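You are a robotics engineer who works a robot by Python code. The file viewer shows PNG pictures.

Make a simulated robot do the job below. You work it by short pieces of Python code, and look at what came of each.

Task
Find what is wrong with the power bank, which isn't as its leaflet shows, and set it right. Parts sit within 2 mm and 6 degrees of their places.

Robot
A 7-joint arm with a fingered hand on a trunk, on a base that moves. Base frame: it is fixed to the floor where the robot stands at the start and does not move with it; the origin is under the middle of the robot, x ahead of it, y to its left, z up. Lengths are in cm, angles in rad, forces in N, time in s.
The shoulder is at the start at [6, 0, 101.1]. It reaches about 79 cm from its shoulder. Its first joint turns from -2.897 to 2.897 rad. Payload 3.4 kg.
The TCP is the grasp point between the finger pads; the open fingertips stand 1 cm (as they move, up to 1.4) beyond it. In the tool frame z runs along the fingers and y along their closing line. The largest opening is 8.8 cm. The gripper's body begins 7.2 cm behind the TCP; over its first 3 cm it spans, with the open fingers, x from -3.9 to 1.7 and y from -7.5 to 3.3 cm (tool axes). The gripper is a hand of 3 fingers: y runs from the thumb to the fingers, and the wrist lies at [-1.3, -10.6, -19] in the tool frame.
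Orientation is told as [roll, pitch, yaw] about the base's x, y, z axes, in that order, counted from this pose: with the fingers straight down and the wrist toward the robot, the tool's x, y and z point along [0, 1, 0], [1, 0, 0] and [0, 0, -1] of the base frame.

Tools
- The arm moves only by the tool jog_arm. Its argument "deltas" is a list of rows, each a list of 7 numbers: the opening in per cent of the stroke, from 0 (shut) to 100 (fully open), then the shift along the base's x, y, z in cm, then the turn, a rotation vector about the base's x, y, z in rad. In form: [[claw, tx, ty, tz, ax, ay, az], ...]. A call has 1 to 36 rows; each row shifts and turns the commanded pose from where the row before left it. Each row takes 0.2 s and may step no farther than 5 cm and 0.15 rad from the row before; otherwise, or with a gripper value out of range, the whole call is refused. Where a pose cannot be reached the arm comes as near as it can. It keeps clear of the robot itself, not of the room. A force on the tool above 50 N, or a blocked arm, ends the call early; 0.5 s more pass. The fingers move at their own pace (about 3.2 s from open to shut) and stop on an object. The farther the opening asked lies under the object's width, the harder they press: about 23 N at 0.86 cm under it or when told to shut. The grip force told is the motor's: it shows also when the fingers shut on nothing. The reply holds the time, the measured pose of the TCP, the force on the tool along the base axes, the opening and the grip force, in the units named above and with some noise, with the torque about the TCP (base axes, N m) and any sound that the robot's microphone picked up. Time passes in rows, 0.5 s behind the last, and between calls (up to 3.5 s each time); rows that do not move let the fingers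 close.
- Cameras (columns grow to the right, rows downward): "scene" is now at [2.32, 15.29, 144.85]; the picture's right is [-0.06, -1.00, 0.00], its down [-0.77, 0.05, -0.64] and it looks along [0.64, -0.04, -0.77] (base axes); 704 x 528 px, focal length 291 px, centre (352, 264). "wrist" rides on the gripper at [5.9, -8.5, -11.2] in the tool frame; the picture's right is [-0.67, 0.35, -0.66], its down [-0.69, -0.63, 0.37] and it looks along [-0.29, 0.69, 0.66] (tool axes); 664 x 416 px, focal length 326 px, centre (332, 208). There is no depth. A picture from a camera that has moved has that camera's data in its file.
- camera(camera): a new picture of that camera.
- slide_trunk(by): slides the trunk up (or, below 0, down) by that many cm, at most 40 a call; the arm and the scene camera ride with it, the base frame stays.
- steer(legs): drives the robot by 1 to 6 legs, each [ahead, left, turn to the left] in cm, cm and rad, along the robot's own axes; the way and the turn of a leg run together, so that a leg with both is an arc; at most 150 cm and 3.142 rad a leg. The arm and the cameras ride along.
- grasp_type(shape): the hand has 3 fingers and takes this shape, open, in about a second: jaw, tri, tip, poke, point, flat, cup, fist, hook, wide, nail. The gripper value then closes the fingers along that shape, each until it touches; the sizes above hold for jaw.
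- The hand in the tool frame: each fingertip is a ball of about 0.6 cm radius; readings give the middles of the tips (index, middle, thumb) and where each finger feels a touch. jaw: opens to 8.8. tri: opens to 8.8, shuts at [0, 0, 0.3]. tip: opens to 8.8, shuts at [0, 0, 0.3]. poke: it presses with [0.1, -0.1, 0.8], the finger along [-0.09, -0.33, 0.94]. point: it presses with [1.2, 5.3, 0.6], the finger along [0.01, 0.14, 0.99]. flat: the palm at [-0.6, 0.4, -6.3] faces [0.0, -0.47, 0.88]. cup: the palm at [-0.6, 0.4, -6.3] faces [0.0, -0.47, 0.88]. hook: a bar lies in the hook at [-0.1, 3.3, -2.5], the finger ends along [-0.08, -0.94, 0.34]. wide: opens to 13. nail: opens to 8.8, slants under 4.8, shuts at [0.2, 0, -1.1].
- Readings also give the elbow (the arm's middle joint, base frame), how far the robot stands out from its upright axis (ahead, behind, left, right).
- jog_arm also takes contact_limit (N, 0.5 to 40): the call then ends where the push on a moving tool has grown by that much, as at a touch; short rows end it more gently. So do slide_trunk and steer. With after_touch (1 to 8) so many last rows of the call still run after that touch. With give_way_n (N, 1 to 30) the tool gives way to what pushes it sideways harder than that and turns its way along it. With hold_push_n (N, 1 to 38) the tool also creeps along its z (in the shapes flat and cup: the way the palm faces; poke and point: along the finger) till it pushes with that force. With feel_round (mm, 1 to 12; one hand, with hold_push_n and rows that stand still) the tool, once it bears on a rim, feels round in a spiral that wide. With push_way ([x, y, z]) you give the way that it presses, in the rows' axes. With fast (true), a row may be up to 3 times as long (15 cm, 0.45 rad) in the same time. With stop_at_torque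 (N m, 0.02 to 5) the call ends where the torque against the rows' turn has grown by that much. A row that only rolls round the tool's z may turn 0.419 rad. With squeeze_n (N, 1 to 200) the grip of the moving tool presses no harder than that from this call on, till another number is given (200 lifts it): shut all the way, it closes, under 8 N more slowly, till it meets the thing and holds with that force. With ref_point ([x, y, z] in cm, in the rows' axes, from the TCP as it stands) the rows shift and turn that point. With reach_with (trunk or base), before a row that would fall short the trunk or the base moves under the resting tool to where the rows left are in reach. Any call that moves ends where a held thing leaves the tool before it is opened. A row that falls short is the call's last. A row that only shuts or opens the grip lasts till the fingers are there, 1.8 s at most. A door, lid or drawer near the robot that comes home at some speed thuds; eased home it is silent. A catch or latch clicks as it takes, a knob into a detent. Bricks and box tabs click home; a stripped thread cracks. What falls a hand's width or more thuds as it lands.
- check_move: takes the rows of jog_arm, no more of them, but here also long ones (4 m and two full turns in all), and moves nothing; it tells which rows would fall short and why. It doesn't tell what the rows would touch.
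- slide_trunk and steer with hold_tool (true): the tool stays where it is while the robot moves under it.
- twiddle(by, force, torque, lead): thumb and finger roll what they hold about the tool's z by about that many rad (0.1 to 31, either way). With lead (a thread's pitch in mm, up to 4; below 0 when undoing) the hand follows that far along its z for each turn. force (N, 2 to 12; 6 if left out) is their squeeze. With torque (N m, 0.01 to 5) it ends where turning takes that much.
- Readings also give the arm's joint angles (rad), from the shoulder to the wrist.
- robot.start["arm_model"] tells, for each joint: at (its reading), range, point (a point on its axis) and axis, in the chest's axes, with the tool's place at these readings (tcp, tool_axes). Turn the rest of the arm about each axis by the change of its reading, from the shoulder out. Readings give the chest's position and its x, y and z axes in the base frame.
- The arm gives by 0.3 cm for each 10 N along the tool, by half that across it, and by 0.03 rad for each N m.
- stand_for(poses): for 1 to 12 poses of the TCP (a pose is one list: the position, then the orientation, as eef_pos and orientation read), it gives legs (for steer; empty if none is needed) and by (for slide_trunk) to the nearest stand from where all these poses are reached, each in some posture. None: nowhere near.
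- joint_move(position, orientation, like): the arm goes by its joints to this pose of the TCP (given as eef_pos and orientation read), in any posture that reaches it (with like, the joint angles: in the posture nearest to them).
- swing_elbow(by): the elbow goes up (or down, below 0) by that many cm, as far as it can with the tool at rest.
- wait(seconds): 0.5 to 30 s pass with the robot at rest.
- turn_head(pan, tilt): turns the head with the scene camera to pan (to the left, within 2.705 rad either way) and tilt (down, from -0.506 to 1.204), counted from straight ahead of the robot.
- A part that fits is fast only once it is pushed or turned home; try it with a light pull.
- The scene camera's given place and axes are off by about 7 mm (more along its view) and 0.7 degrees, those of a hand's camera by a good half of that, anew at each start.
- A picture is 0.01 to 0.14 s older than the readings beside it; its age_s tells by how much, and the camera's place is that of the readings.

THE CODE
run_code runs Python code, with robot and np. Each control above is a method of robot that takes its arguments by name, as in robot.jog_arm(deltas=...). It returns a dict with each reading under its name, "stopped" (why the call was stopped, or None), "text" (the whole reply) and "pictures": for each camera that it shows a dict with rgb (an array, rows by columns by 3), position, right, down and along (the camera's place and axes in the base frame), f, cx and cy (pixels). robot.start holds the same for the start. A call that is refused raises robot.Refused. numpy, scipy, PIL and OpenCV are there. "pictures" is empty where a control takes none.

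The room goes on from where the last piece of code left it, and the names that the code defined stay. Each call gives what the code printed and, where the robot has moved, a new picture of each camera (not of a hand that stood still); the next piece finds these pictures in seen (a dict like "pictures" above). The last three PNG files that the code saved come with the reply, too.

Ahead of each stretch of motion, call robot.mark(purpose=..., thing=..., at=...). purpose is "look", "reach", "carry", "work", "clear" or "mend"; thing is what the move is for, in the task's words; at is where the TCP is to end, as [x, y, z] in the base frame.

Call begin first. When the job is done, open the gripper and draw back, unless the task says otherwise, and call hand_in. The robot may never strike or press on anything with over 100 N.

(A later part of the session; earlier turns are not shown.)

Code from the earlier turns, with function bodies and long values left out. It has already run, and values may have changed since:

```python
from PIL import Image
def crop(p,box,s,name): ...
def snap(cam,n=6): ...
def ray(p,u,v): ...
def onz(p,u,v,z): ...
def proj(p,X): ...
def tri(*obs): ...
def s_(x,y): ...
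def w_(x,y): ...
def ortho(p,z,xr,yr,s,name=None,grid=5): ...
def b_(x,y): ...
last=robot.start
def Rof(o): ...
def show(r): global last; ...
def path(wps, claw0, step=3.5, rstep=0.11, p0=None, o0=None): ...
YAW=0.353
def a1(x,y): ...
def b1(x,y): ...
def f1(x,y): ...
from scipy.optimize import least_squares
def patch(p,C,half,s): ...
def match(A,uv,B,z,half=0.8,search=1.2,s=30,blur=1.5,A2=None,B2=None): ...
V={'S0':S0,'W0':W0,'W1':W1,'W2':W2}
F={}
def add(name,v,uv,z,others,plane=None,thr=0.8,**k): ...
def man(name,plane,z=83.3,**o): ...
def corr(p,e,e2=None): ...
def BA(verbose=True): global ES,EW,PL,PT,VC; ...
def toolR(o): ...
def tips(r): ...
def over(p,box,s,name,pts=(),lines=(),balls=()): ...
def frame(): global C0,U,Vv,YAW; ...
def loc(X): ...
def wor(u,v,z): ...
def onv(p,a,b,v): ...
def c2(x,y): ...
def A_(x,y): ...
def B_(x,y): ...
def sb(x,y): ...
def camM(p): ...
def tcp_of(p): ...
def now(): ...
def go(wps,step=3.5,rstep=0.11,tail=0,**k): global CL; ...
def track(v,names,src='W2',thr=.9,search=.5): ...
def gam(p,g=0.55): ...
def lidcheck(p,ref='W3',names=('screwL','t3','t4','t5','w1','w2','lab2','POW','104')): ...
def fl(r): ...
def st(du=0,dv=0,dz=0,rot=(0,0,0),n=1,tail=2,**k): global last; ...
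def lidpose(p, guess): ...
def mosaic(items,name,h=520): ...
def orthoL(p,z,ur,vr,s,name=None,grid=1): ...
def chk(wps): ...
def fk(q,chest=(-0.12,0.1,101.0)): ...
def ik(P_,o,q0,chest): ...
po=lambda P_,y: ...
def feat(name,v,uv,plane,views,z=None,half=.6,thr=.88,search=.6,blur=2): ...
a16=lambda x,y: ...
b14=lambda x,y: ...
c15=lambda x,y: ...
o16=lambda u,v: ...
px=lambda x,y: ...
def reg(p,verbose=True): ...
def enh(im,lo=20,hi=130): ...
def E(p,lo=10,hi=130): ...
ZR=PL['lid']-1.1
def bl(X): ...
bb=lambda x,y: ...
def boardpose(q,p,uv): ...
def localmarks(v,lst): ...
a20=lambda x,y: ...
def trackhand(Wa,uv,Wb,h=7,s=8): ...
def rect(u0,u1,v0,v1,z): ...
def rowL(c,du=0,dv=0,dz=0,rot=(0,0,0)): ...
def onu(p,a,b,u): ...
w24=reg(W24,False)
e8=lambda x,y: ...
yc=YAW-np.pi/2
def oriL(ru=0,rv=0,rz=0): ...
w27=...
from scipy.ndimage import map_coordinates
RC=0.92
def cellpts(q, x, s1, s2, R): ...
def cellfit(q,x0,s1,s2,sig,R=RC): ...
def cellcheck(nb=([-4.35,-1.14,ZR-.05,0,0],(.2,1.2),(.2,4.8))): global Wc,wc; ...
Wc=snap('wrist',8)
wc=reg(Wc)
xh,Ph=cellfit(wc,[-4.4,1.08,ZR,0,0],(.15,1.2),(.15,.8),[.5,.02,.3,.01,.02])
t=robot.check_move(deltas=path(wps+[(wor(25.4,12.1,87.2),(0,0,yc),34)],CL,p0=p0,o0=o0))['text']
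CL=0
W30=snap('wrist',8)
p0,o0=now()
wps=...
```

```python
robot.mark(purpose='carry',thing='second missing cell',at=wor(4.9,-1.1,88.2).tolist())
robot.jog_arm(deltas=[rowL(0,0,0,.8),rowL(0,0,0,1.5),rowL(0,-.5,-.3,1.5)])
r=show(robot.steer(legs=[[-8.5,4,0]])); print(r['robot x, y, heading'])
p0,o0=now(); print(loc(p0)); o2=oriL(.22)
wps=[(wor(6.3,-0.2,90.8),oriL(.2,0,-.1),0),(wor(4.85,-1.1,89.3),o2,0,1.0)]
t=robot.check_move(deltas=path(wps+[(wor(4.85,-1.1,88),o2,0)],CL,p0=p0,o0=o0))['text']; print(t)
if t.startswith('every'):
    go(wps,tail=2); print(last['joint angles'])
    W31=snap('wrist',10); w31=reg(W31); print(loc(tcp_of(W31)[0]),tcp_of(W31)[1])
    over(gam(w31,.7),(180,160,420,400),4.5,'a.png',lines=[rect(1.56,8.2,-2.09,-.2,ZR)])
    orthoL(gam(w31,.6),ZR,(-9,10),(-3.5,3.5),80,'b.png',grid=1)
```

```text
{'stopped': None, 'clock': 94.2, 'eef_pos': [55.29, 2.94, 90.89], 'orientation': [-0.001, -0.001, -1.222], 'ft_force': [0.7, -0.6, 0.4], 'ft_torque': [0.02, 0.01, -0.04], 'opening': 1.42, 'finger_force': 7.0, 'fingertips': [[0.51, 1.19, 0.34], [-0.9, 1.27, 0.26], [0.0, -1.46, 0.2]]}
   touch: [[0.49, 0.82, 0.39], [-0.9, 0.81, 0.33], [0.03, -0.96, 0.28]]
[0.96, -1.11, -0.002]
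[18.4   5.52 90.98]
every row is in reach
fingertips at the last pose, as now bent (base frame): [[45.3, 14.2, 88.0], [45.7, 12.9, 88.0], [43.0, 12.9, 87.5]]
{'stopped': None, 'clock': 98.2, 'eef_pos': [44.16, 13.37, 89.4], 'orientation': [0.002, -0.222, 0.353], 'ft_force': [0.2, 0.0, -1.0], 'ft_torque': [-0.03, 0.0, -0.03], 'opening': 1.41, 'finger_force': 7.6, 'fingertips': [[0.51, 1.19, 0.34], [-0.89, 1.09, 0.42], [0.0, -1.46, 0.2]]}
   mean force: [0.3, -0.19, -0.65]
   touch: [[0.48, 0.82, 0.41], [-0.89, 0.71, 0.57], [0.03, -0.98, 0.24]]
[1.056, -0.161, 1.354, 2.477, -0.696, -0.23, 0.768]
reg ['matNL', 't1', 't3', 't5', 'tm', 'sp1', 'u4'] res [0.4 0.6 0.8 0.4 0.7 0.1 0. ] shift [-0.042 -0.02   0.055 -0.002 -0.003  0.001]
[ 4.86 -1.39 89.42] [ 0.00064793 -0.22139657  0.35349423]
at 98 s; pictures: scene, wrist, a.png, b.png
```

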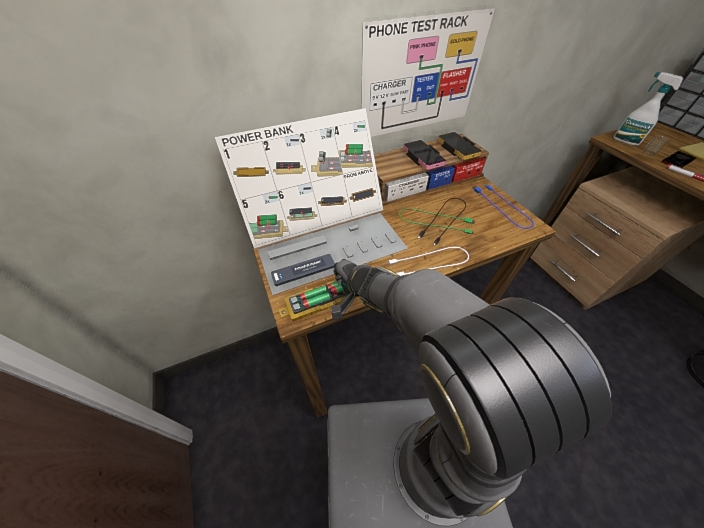

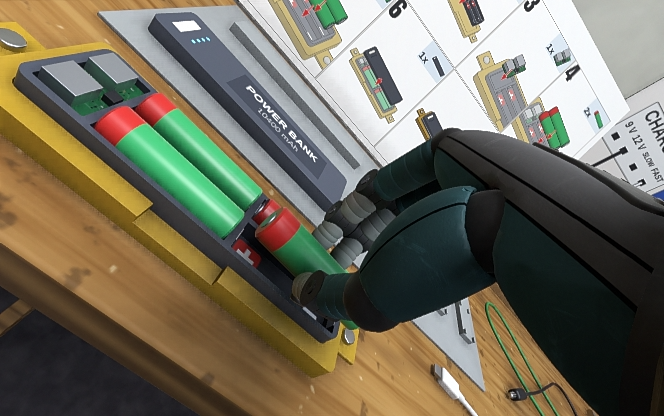

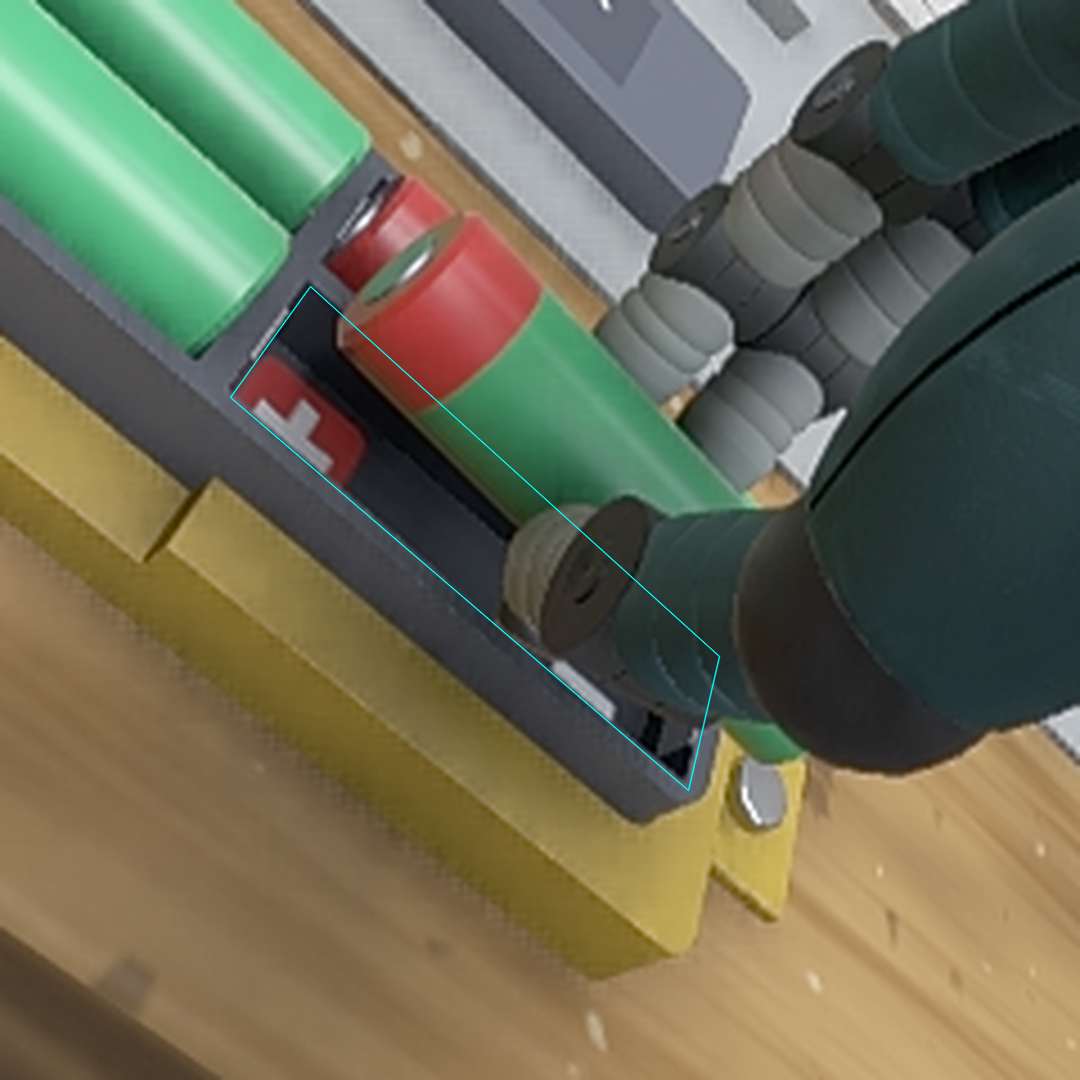

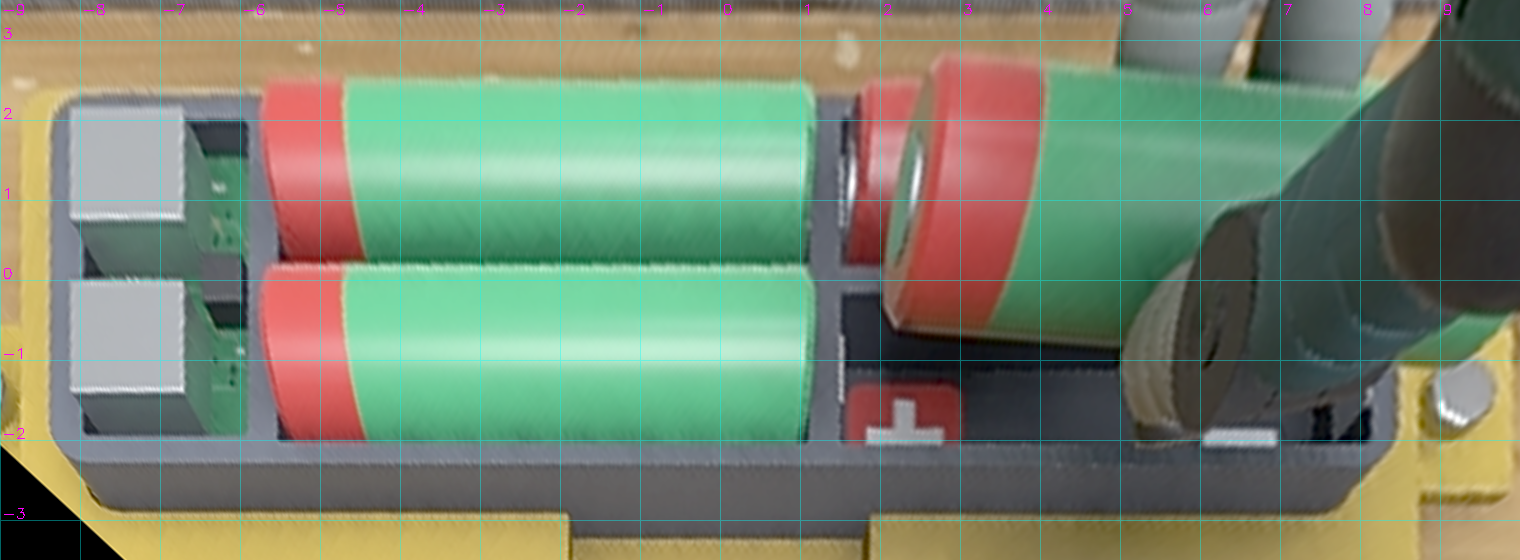

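```python
V['W31']=W31; VC['W31']=w31
for k in [k for k in F if k.startswith('W27_')]: F[k]['plane']='old'
localmarks('W31',[(proj(w31,wor(u,v,z)),z) for u,v,z in [(-8.2,-2.1,ZR),(-5.7,-2.05,ZR),(1.3,-2.05,ZR)]]+[((180+x/4.5,160+y/4.5),z) for x,y,z in [(215,478,86.2),(686,953,86.2),(597,1030,PL['table']),(815,981,PL['table']),(777,917,85.3)]])
def cellcheck2():
    global Wc,wc
    Wc=snap('wrist',8); wc=reg(Wc); t=loc(tcp_of(Wc)[0])
    xn,Pn=cellfit(wc,[-4.39,-1.1,ZR-.05,0,0],(.2,5),(.2,.3),[.5,.02,.01,.003,.003])
    xh,Ph=cellfit(wc,[t[0]-2.1,t[1]+.05,t[2]-.45,-.03,0],(.15,3),(.15,1.2),[.5,.5,.06,.1,.02])
    over(gam(wc,.7),(200,160,420,380),4.5,'a.png',pts=list(Pn[::3])+list(Ph[::3]),lines=[rect(1.5,8.15,-2.05,-.16,ZR)])
    return xn,xh
xn,xh=cellcheck2()
print(trackhand(W30,(287,237),W31,h=12))
Sx=snap('scene'); orthoL(gam(corr(Sx,ES),.7),89,(-2,10),(-5,4),80,'b.png')
mosaic([(gam(W30,.7),(240,190,380,340),0),(gam(W31,.7),(240,190,380,340),0)],'c.png',750)
```

```text
reg ['matNL', 't1', 't3', 't5', 'tm', 'sp1', 'u4', 'W31_0', 'W31_1', 'W31_2', 'W31_3', 'W31_4', 'W31_5', 'W31_6', 'W31_7'] res [0.4 0.6 0.8 0.4 0.7 0.1 0.  0.  0.1 0.1 0.1 0.1 0.  0.  0.1] shift [-0.043 -0.019  0.056 -0.002 -0.003  0.001]
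ring [-4.498 -0.741 86.922 -0.017 -0.08 ] rms px 0.97
ring [ 3.052 -0.633 88.342 -0.043 -0.036] rms px 0.37
(array([ 1.25, -1.  ]), np.float32(0.9535945))
at 98 s; pictures: a.png, b.png, c.png
```

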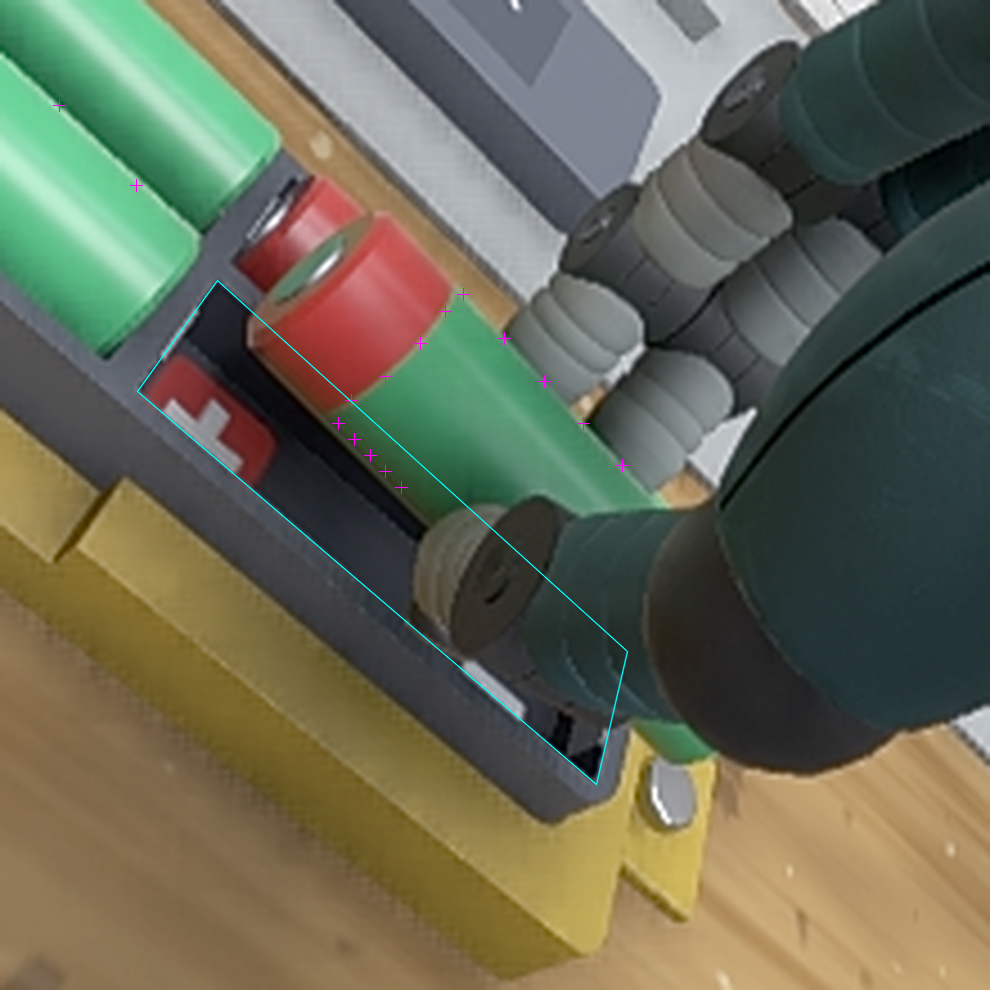

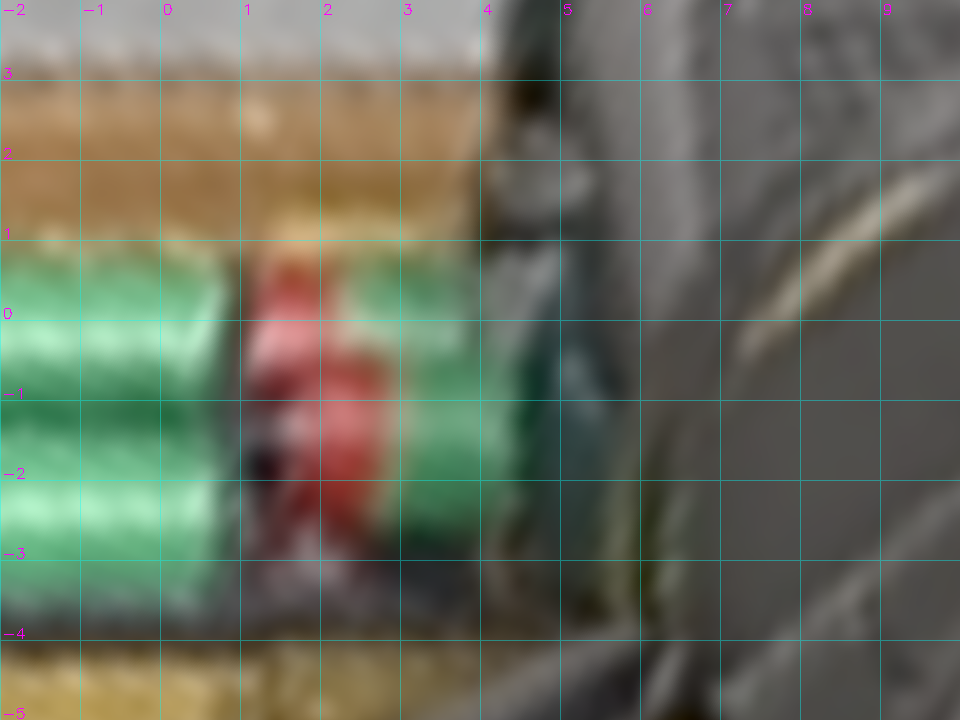

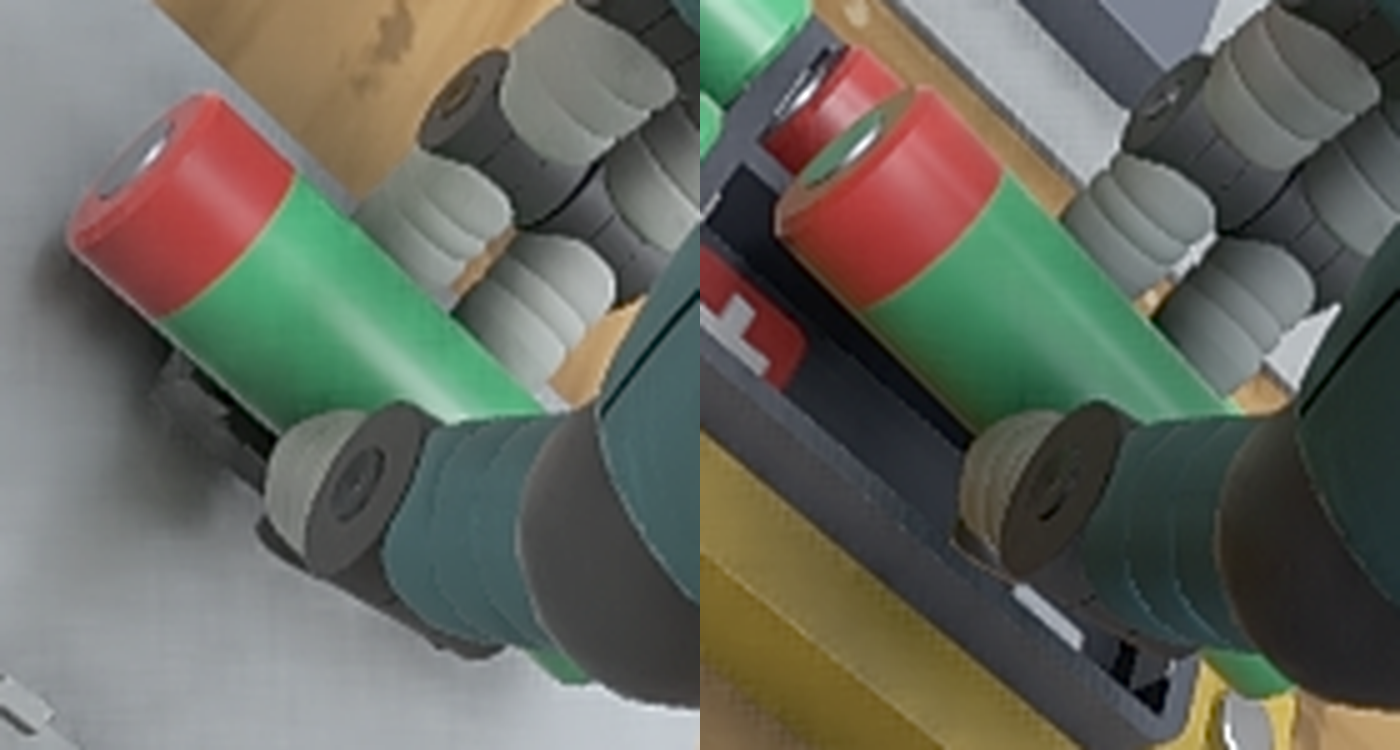

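```python
def cellfit2(q,x0,s1,s2,pri,R=RC,low='G'):
    im=q['rgb'].astype(float); GR=im[...,1]-im[...,0]; x=np.array(x0,float)
    for it,w in enumerate([8,4,3,3]):
        uv,n,_=cellpts(q,x,s1,s2,R); ts=np.arange(-w,w+.01,.25); Eo=[]
        for j,(p_,n_) in enumerate(zip(uv,n)):
            G=im[...,1] if (14<=j<28 and low=='G') else GR
            L=p_+ts[:,None]*n_-.5; g=map_coordinates(G,[L[:,1],L[:,0]],order=1); dg=np.convolve(np.maximum(-np.gradient(g),0),np.ones(3),'same')
            i=dg.argmax(); sl=slice(max(0,i-5),i+6); Eo.append(p_+n_*(ts[sl]@dg[sl])/(dg[sl].sum()+1e-9))
        Eo=np.array(Eo)
        s=least_squares(lambda y:np.r_[np.arcsinh(((cellpts(q,y,s1,s2,R)[0]-Eo)*n).sum(1)/.6),pri(y)],x); x=s.x
    print('ring',x.round(3),'rms px',(s.fun[:42].std()*.6).round(2)); return x,cellpts(q,x,s1,s2,R)[2]
def cellcheck2():
    global Wc,wc
    Wc=snap('wrist',8); wc=reg(Wc,False); t=loc(tcp_of(Wc)[0])
    xh,Ph=cellfit2(wc,[t[0]-2.1,t[1]+.05,t[2]-.5,-.03,0],(.15,3),(.15,1.2),lambda y:[(y[2]+2.1*y[4]-(t[2]-.53))/.02,(y[4]+.012)/.01])
    print('tcp',t,'mid',(xh[:3]+2.2*np.array([1,xh[3],xh[4]])).round(2))
    over(gam(wc,.7),(200,160,420,380),4.5,'a.png',pts=list(Ph[::3]),lines=[rect(1.52,8.17,-2.06,-.17,ZR)])
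    return xh
xh=cellcheck2()
for v in (-1.11,1.1): cellfit2(wc,[-4.39,v,ZR-.03,0,0],(.2,.21),(.2,.21),lambda y:(y[1:]-[v,ZR-.03,0,0])/1e-4)
orthoL(E(wc,10,120),ZR,(-6.5,9),(-3,1),100,'b.png',grid=.5)
```

```text
ring [ 2.831 -1.361 88.906 -0.081 -0.014] rms px 0.29
tcp [ 4.86 -1.39 89.42] mid [ 5.03 -1.54 88.88]
ring [-4.401 -1.11  86.942 -0.    -0.   ] rms px 0.45
ring [-4.401  1.1   86.942 -0.    -0.   ] rms px 0.41
at 98 s; pictures: a.png, b.png
```

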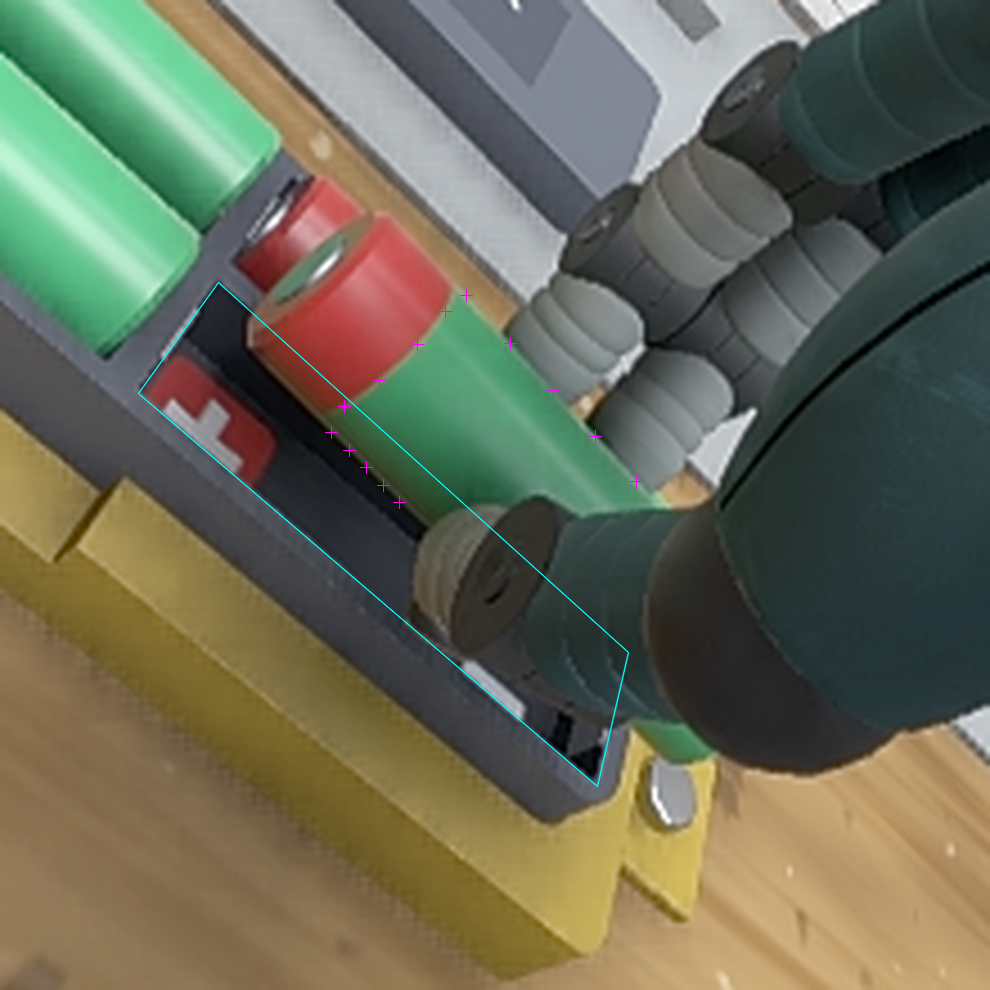

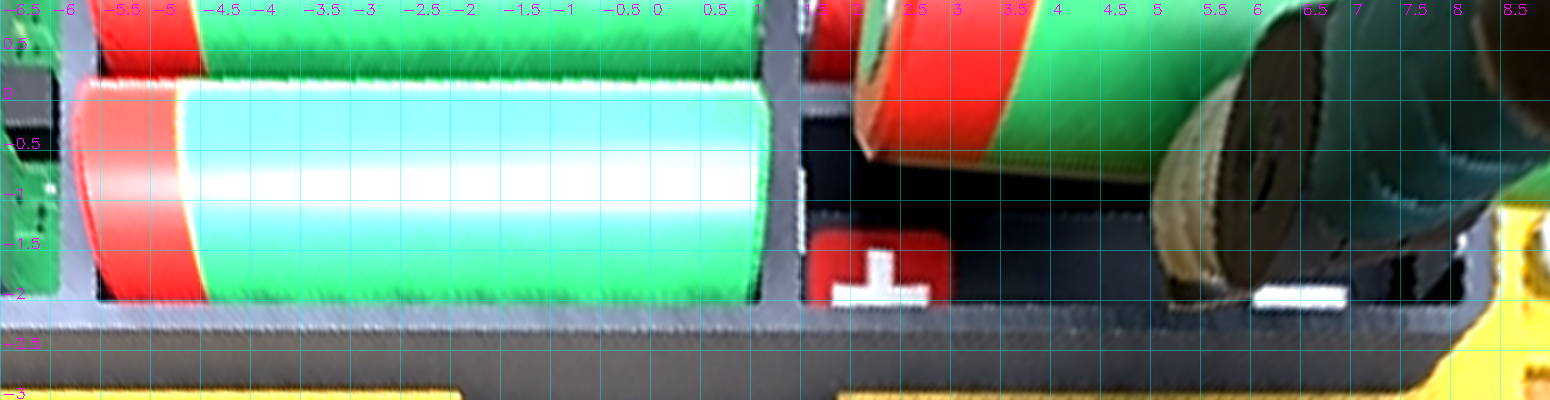

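```python
st(du=-.2,dv=.38,dz=-0.72,rot=(0,-.01,.08),n=4,contact_limit=3)
xh=cellcheck2()
```

```text
None [ 4.57 -1.13 88.67] [-0.01, -0.22, 0.439] F,T [ 0.1 -0.2 -0.1] [-0.01 -0.01  0.  ] op 1.41 6.7 tips [[0.51, 1.19, 0.34], [-0.89, 1.09, 0.42], [0.0, -1.46, 0.2]] touch [[0.45, 0.81, 0.36], [-0.9, 0.69, 0.43], [0.02, -0.99, 0.29]] []
ring [ 2.647 -1.016 88.099  0.025 -0.015] rms px 0.35
tcp [ 4.56 -0.9  88.6 ] mid [ 4.85 -0.96 88.07]
at 100 s; pictures: scene, wrist, a.png
```

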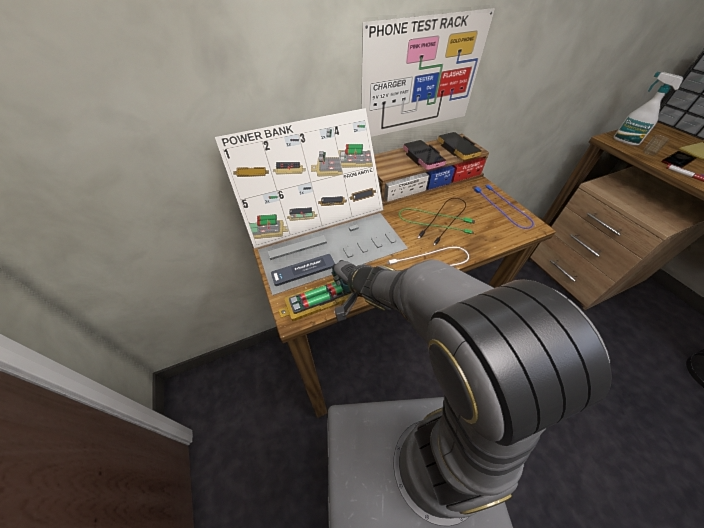

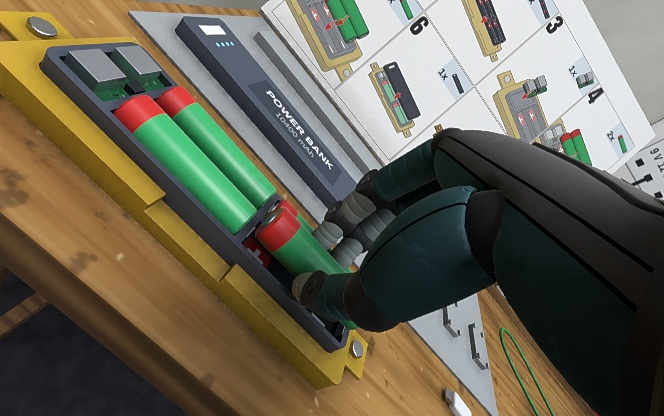

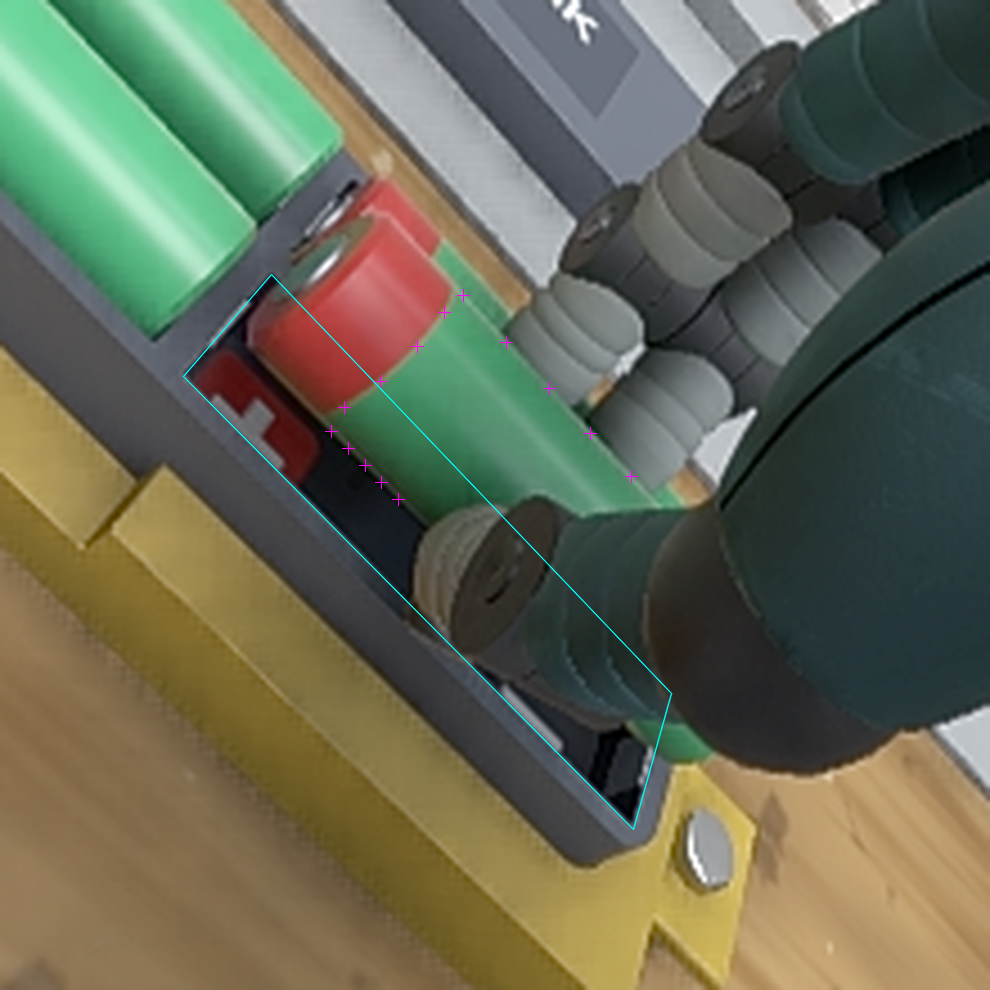

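```python
r=robot.jog_arm(deltas=[rowL(0,-.02,-.12,-.08)]+[rowL(0,0,0,-.1)]*3+[rowL(0)]*2,contact_limit=3); show(r)
xh=cellcheck2()
```

```text
{'stopped': None, 'clock': 101.1, 'eef_pos': [44.38, 13.61, 88.27], 'orientation': [-0.009, -0.219, 0.435], 'ft_force': [-0.4, 0.1, -0.5], 'ft_torque': [0.01, 0.01, 0.01], 'opening': 1.41, 'finger_force': 7.3, 'fingertips': [[0.51, 1.19, 0.34], [-0.89, 1.09, 0.42], [0.0, -1.46, 0.2]]}
   mean force: [0.05, 0.18, -1.21]
   touch: [[0.55, 0.83, 0.41], [-0.91, 0.7, 0.45], [0.05, -1.08, 0.33]]
ring [ 2.578 -1.278 87.862  0.009 -0.013] rms px 0.28
tcp [ 4.59 -0.97 88.38] mid [ 4.78 -1.26 87.83]
at 101 s; pictures: scene, wrist, a.png
```

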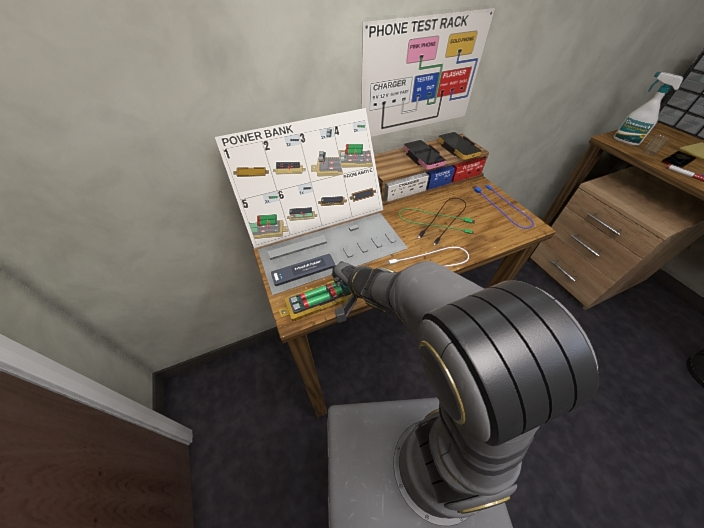

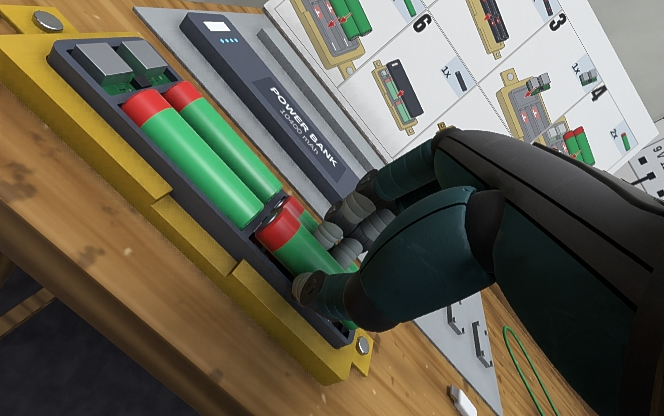

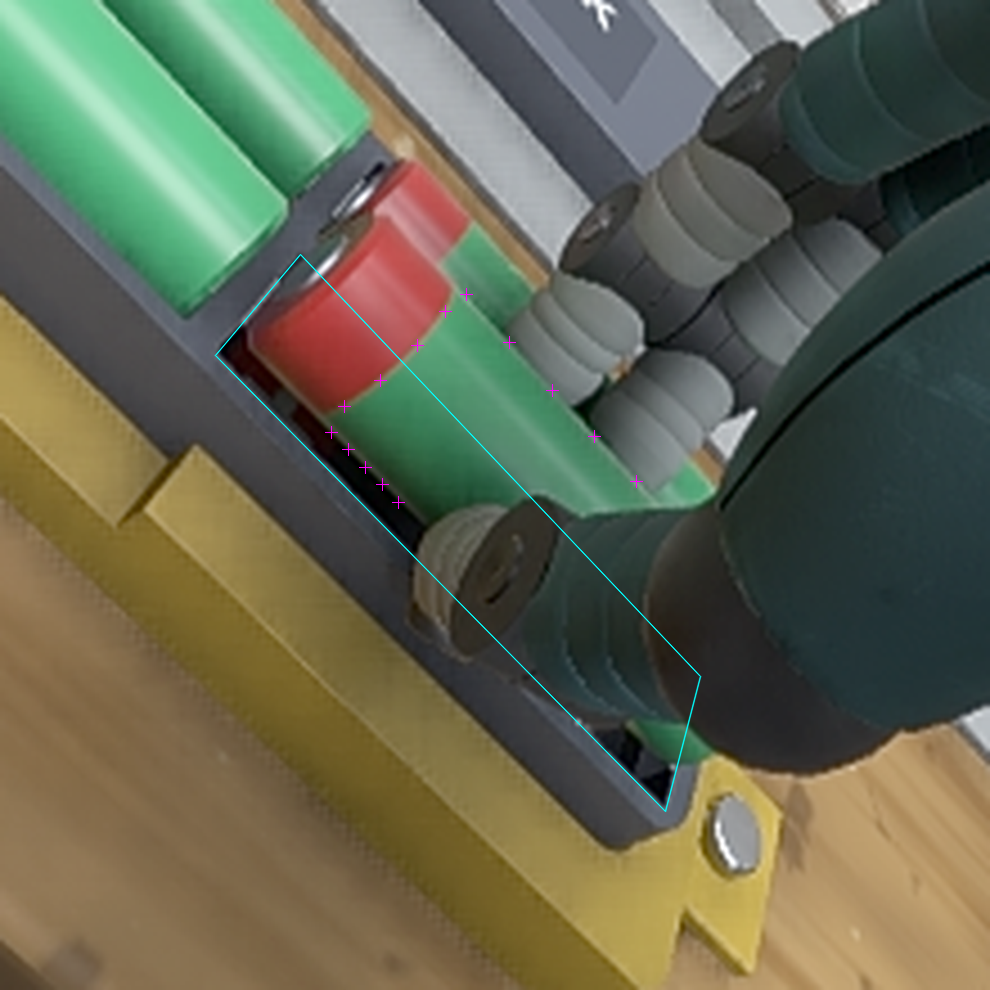

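```python
r=robot.jog_arm(deltas=[rowL(0,0,0.02,-.1)]*2+[rowL(0)],contact_limit=3); show(r)
xh=cellcheck2()
if abs(xh[0]-2.62)<.1 and xh[2]<87.86:
    CL=26
    show(robot.jog_arm(deltas=[rowL(15),rowL(20),rowL(24),rowL(26,0,0,.1)]))
    Wc=snap('wrist',8); wc=reg(Wc,False)
    xh,Ph=cellfit2(wc,[2.62,-1.11,87.4,0,0],(.15,3),(.15,1.2),lambda y:[(y[1]+1.11)/.01,y[3]/.005])
    over(gam(wc,.7),(200,160,420,380),4.5,'a.png',pts=list(Ph[::3]),lines=[rect(1.52,8.17,-2.06,-.17,ZR)])
```

```text
{'stopped': "stopped in row 3: the force on the tool changed by as much as was asked; the commanded pose now lies on the row's line, as far along as the tool got", 'clock': 102.3, 'eef_pos': [44.55, 13.69, 88.21], 'orientation': [-0.01, -0.219, 0.435], 'ft_force': [-1.1, 0.2, 1.9], 'ft_torque': [0.0, 0.03, 0.04], 'opening': 1.34, 'finger_force': 6.8, 'fingertips': [[0.51, 1.06, 0.29], [-0.93, 1.08, 0.36], [-0.04, -1.4, 0.33]]}
   touch: [[0.49, 0.68, 0.37], [-0.86, 0.8, 0.52], [0.02, -1.01, 0.32]]
ring [ 2.596 -1.22  87.677  0.041 -0.013] rms px 0.23
tcp [ 4.55 -0.97 88.19] mid [ 4.8  -1.13 87.65]
{'stopped': None, 'clock': 104.1, 'eef_pos': [44.31, 13.64, 88.3], 'orientation': [-0.01, -0.221, 0.435], 'ft_force': [-1.6, -0.5, 2.0], 'ft_torque': [0.0, -0.04, 0.03], 'opening': 2.28, 'finger_force': 0.1, 'fingertips': [[0.49, 1.69, 0.37], [-0.86, 1.7, 0.29], [-0.02, -1.93, 0.28]]}
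   touch: [[0.63, 1.82, 0.97], [-1.12, 1.64, 1.12], -]
ring [ 2.666 -1.109 87.556  0.001  0.017] rms px 0.31
at 104 s; pictures: scene, wrist, a.png
```

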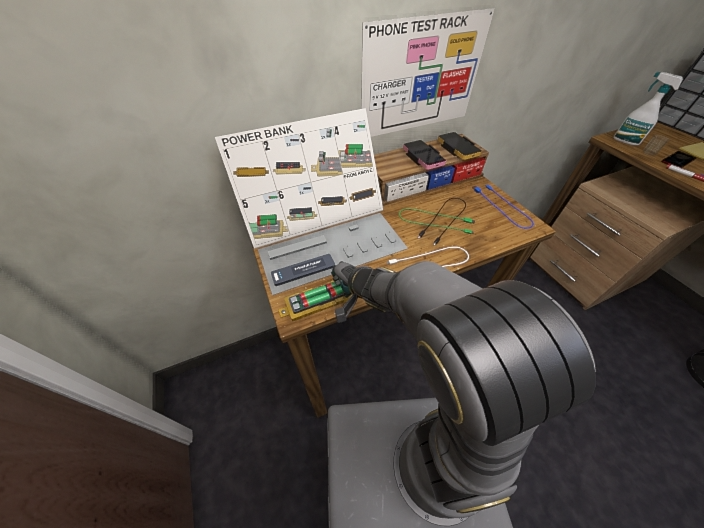

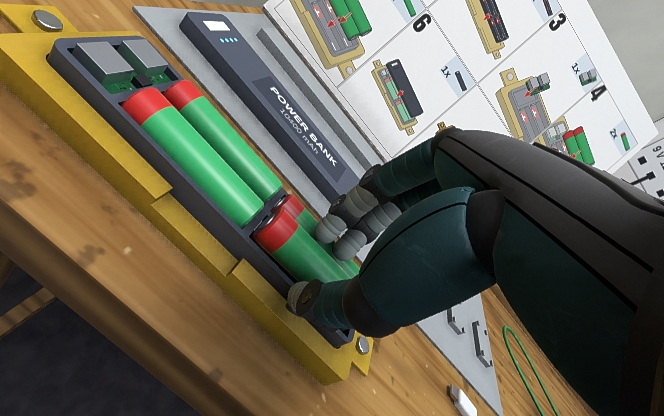

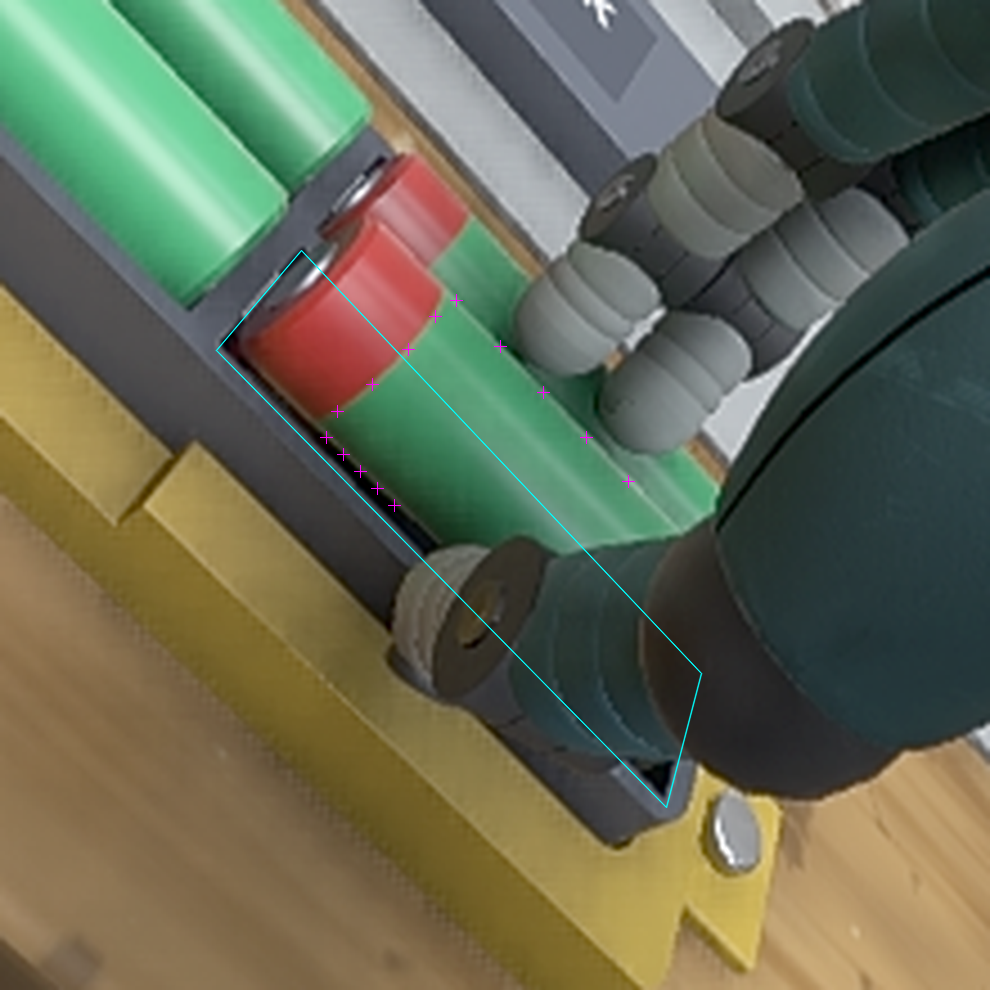

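```python
robot.mark(purpose='work',thing='second missing cell',at=wor(4.75,-1.05,88.6).tolist())
go([(wor(4.65,-1.05,89.1),oriL(.14,0,.05),26),(wor(4.72,-1.02,89.7),oriL(0),18)],rstep=.1)
CL=0; show(robot.jog_arm(deltas=[rowL(0)]))
Wc=snap('wrist',8); wc=reg(Wc); print(loc(tcp_of(Wc)[0]))
xh,Ph=cellfit2(wc,[2.62,-1.11,87.45,0,0],(.15,1.0),(.15,4.5),lambda y:[(y[1]+1.11)/.01,y[3]/.005])
over(gam(wc,.7),(200,180,420,400),4.5,'a.png',pts=list(Ph[::3]),lines=[rect(1.52,8.17,-2.06,-.17,ZR)])
```

```text
{'stopped': None, 'clock': 105.4, 'eef_pos': [44.48, 13.6, 89.69], 'orientation': [-0.001, -0.002, 0.35], 'ft_force': [-0.1, 0.3, 0.2], 'ft_torque': [0.0, -0.01, -0.01], 'opening': 1.58, 'finger_force': 0.0, 'fingertips': [[0.44, 1.09, 0.17], [-0.88, 1.31, 0.21], [0.1, -0.97, 0.05]]}
{'stopped': None, 'clock': 106.7, 'eef_pos': [44.47, 13.62, 89.7], 'orientation': [-0.001, -0.004, 0.35], 'ft_force': [-0.5, 0.4, 0.0], 'ft_torque': [0.01, 0.0, 0.03], 'opening': 0.0, 'finger_force': 2.9, 'fingertips': [[0.5, -0.06, 0.34], [-0.9, 0.24, 0.17], [-0.11, -0.63, 0.28]]}
   mean force: [0.02, 0.23, 0.11]
reg ['screwL', 't1', 't2', 't3', 't5', 'tm', 'sp1', 'u3', 'u4', 'v0', 'W31_0', 'W31_1', 'W31_3', 'W31_4', 'W31_5', 'W31_6', 'W31_7'] res [1.  0.2 0.1 0.9 0.3 0.1 0.  0.9 0.1 0.4 4.7 1.  0.6 0.9 0.2 0.2 0.2] shift [-0.063  0.101 -0.061 -0.001 -0.    -0.001]
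[ 4.64 -0.91 89.75]
ring [ 2.735 -1.106 87.419  0.002  0.091] rms px 0.47
at 107 s; pictures: scene, wrist, a.png
```

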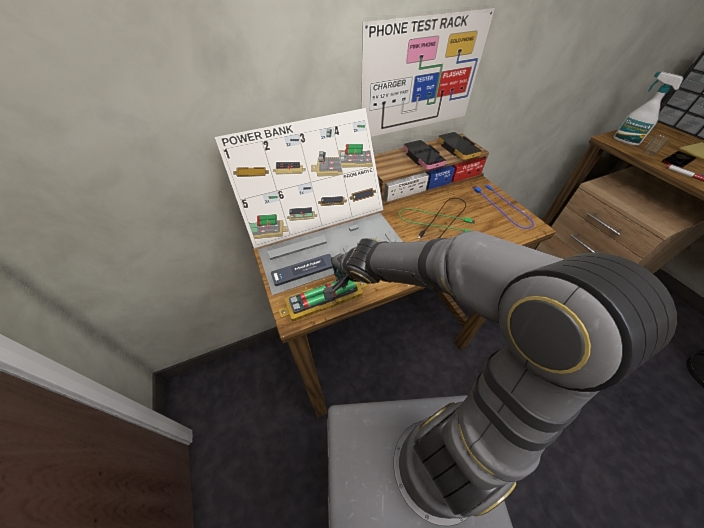

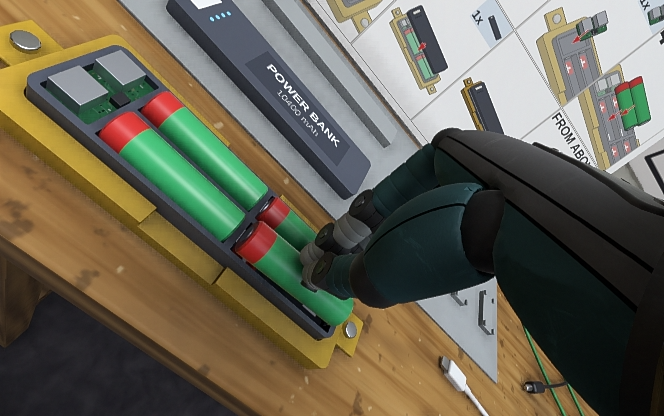

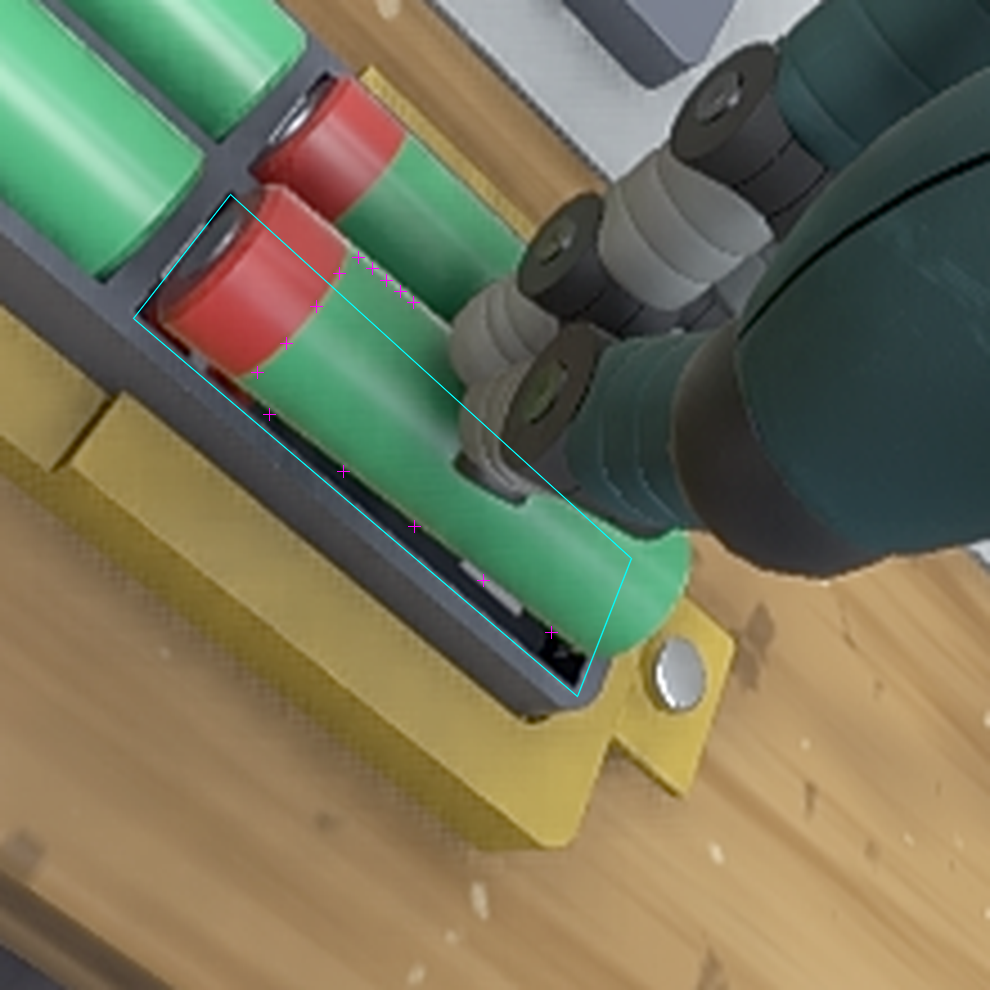

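```python
r=robot.jog_arm(deltas=[rowL(0,0,0,-.15)]+[rowL(0,-.1,0,-.06)]*5+[rowL(0)]*2,contact_limit=7); show(r)
Wc=snap('wrist',8); wc=reg(Wc,False); print(loc(tcp_of(Wc)[0]))
xh,Ph=cellfit2(wc,[2.62,-1.11,87.4,0,0.03],(.15,.6),(.15,4.5),lambda y:[(y[1]+1.11)/.01,y[3]/.005])
over(gam(wc,.7),(200,180,420,400),4.5,'a.png',pts=list(Ph[::3]),lines=[rect(1.52,8.17,-2.06,-.17,ZR)])
```

```text
{'stopped': None, 'clock': 108.5, 'eef_pos': [44.35, 14.0, 89.43], 'orientation': [-0.001, -0.004, 0.35], 'ft_force': [1.3, -0.3, 0.6], 'ft_torque': [-0.03, -0.01, 0.01], 'opening': 0.0, 'finger_force': 2.7, 'fingertips': [[0.5, -0.06, 0.34], [-0.92, 0.08, 0.25], [-0.06, -0.55, 0.2]]}
   mean force: [0.15, -0.42, 1.15]
   touch: [-, [-0.52, -0.14, 0.57], -]
[ 4.2  -0.94 89.4 ]
ring [ 2.735 -1.106 87.425  0.002  0.098] rms px 0.47
at 109 s; pictures: scene, wrist, a.png
```

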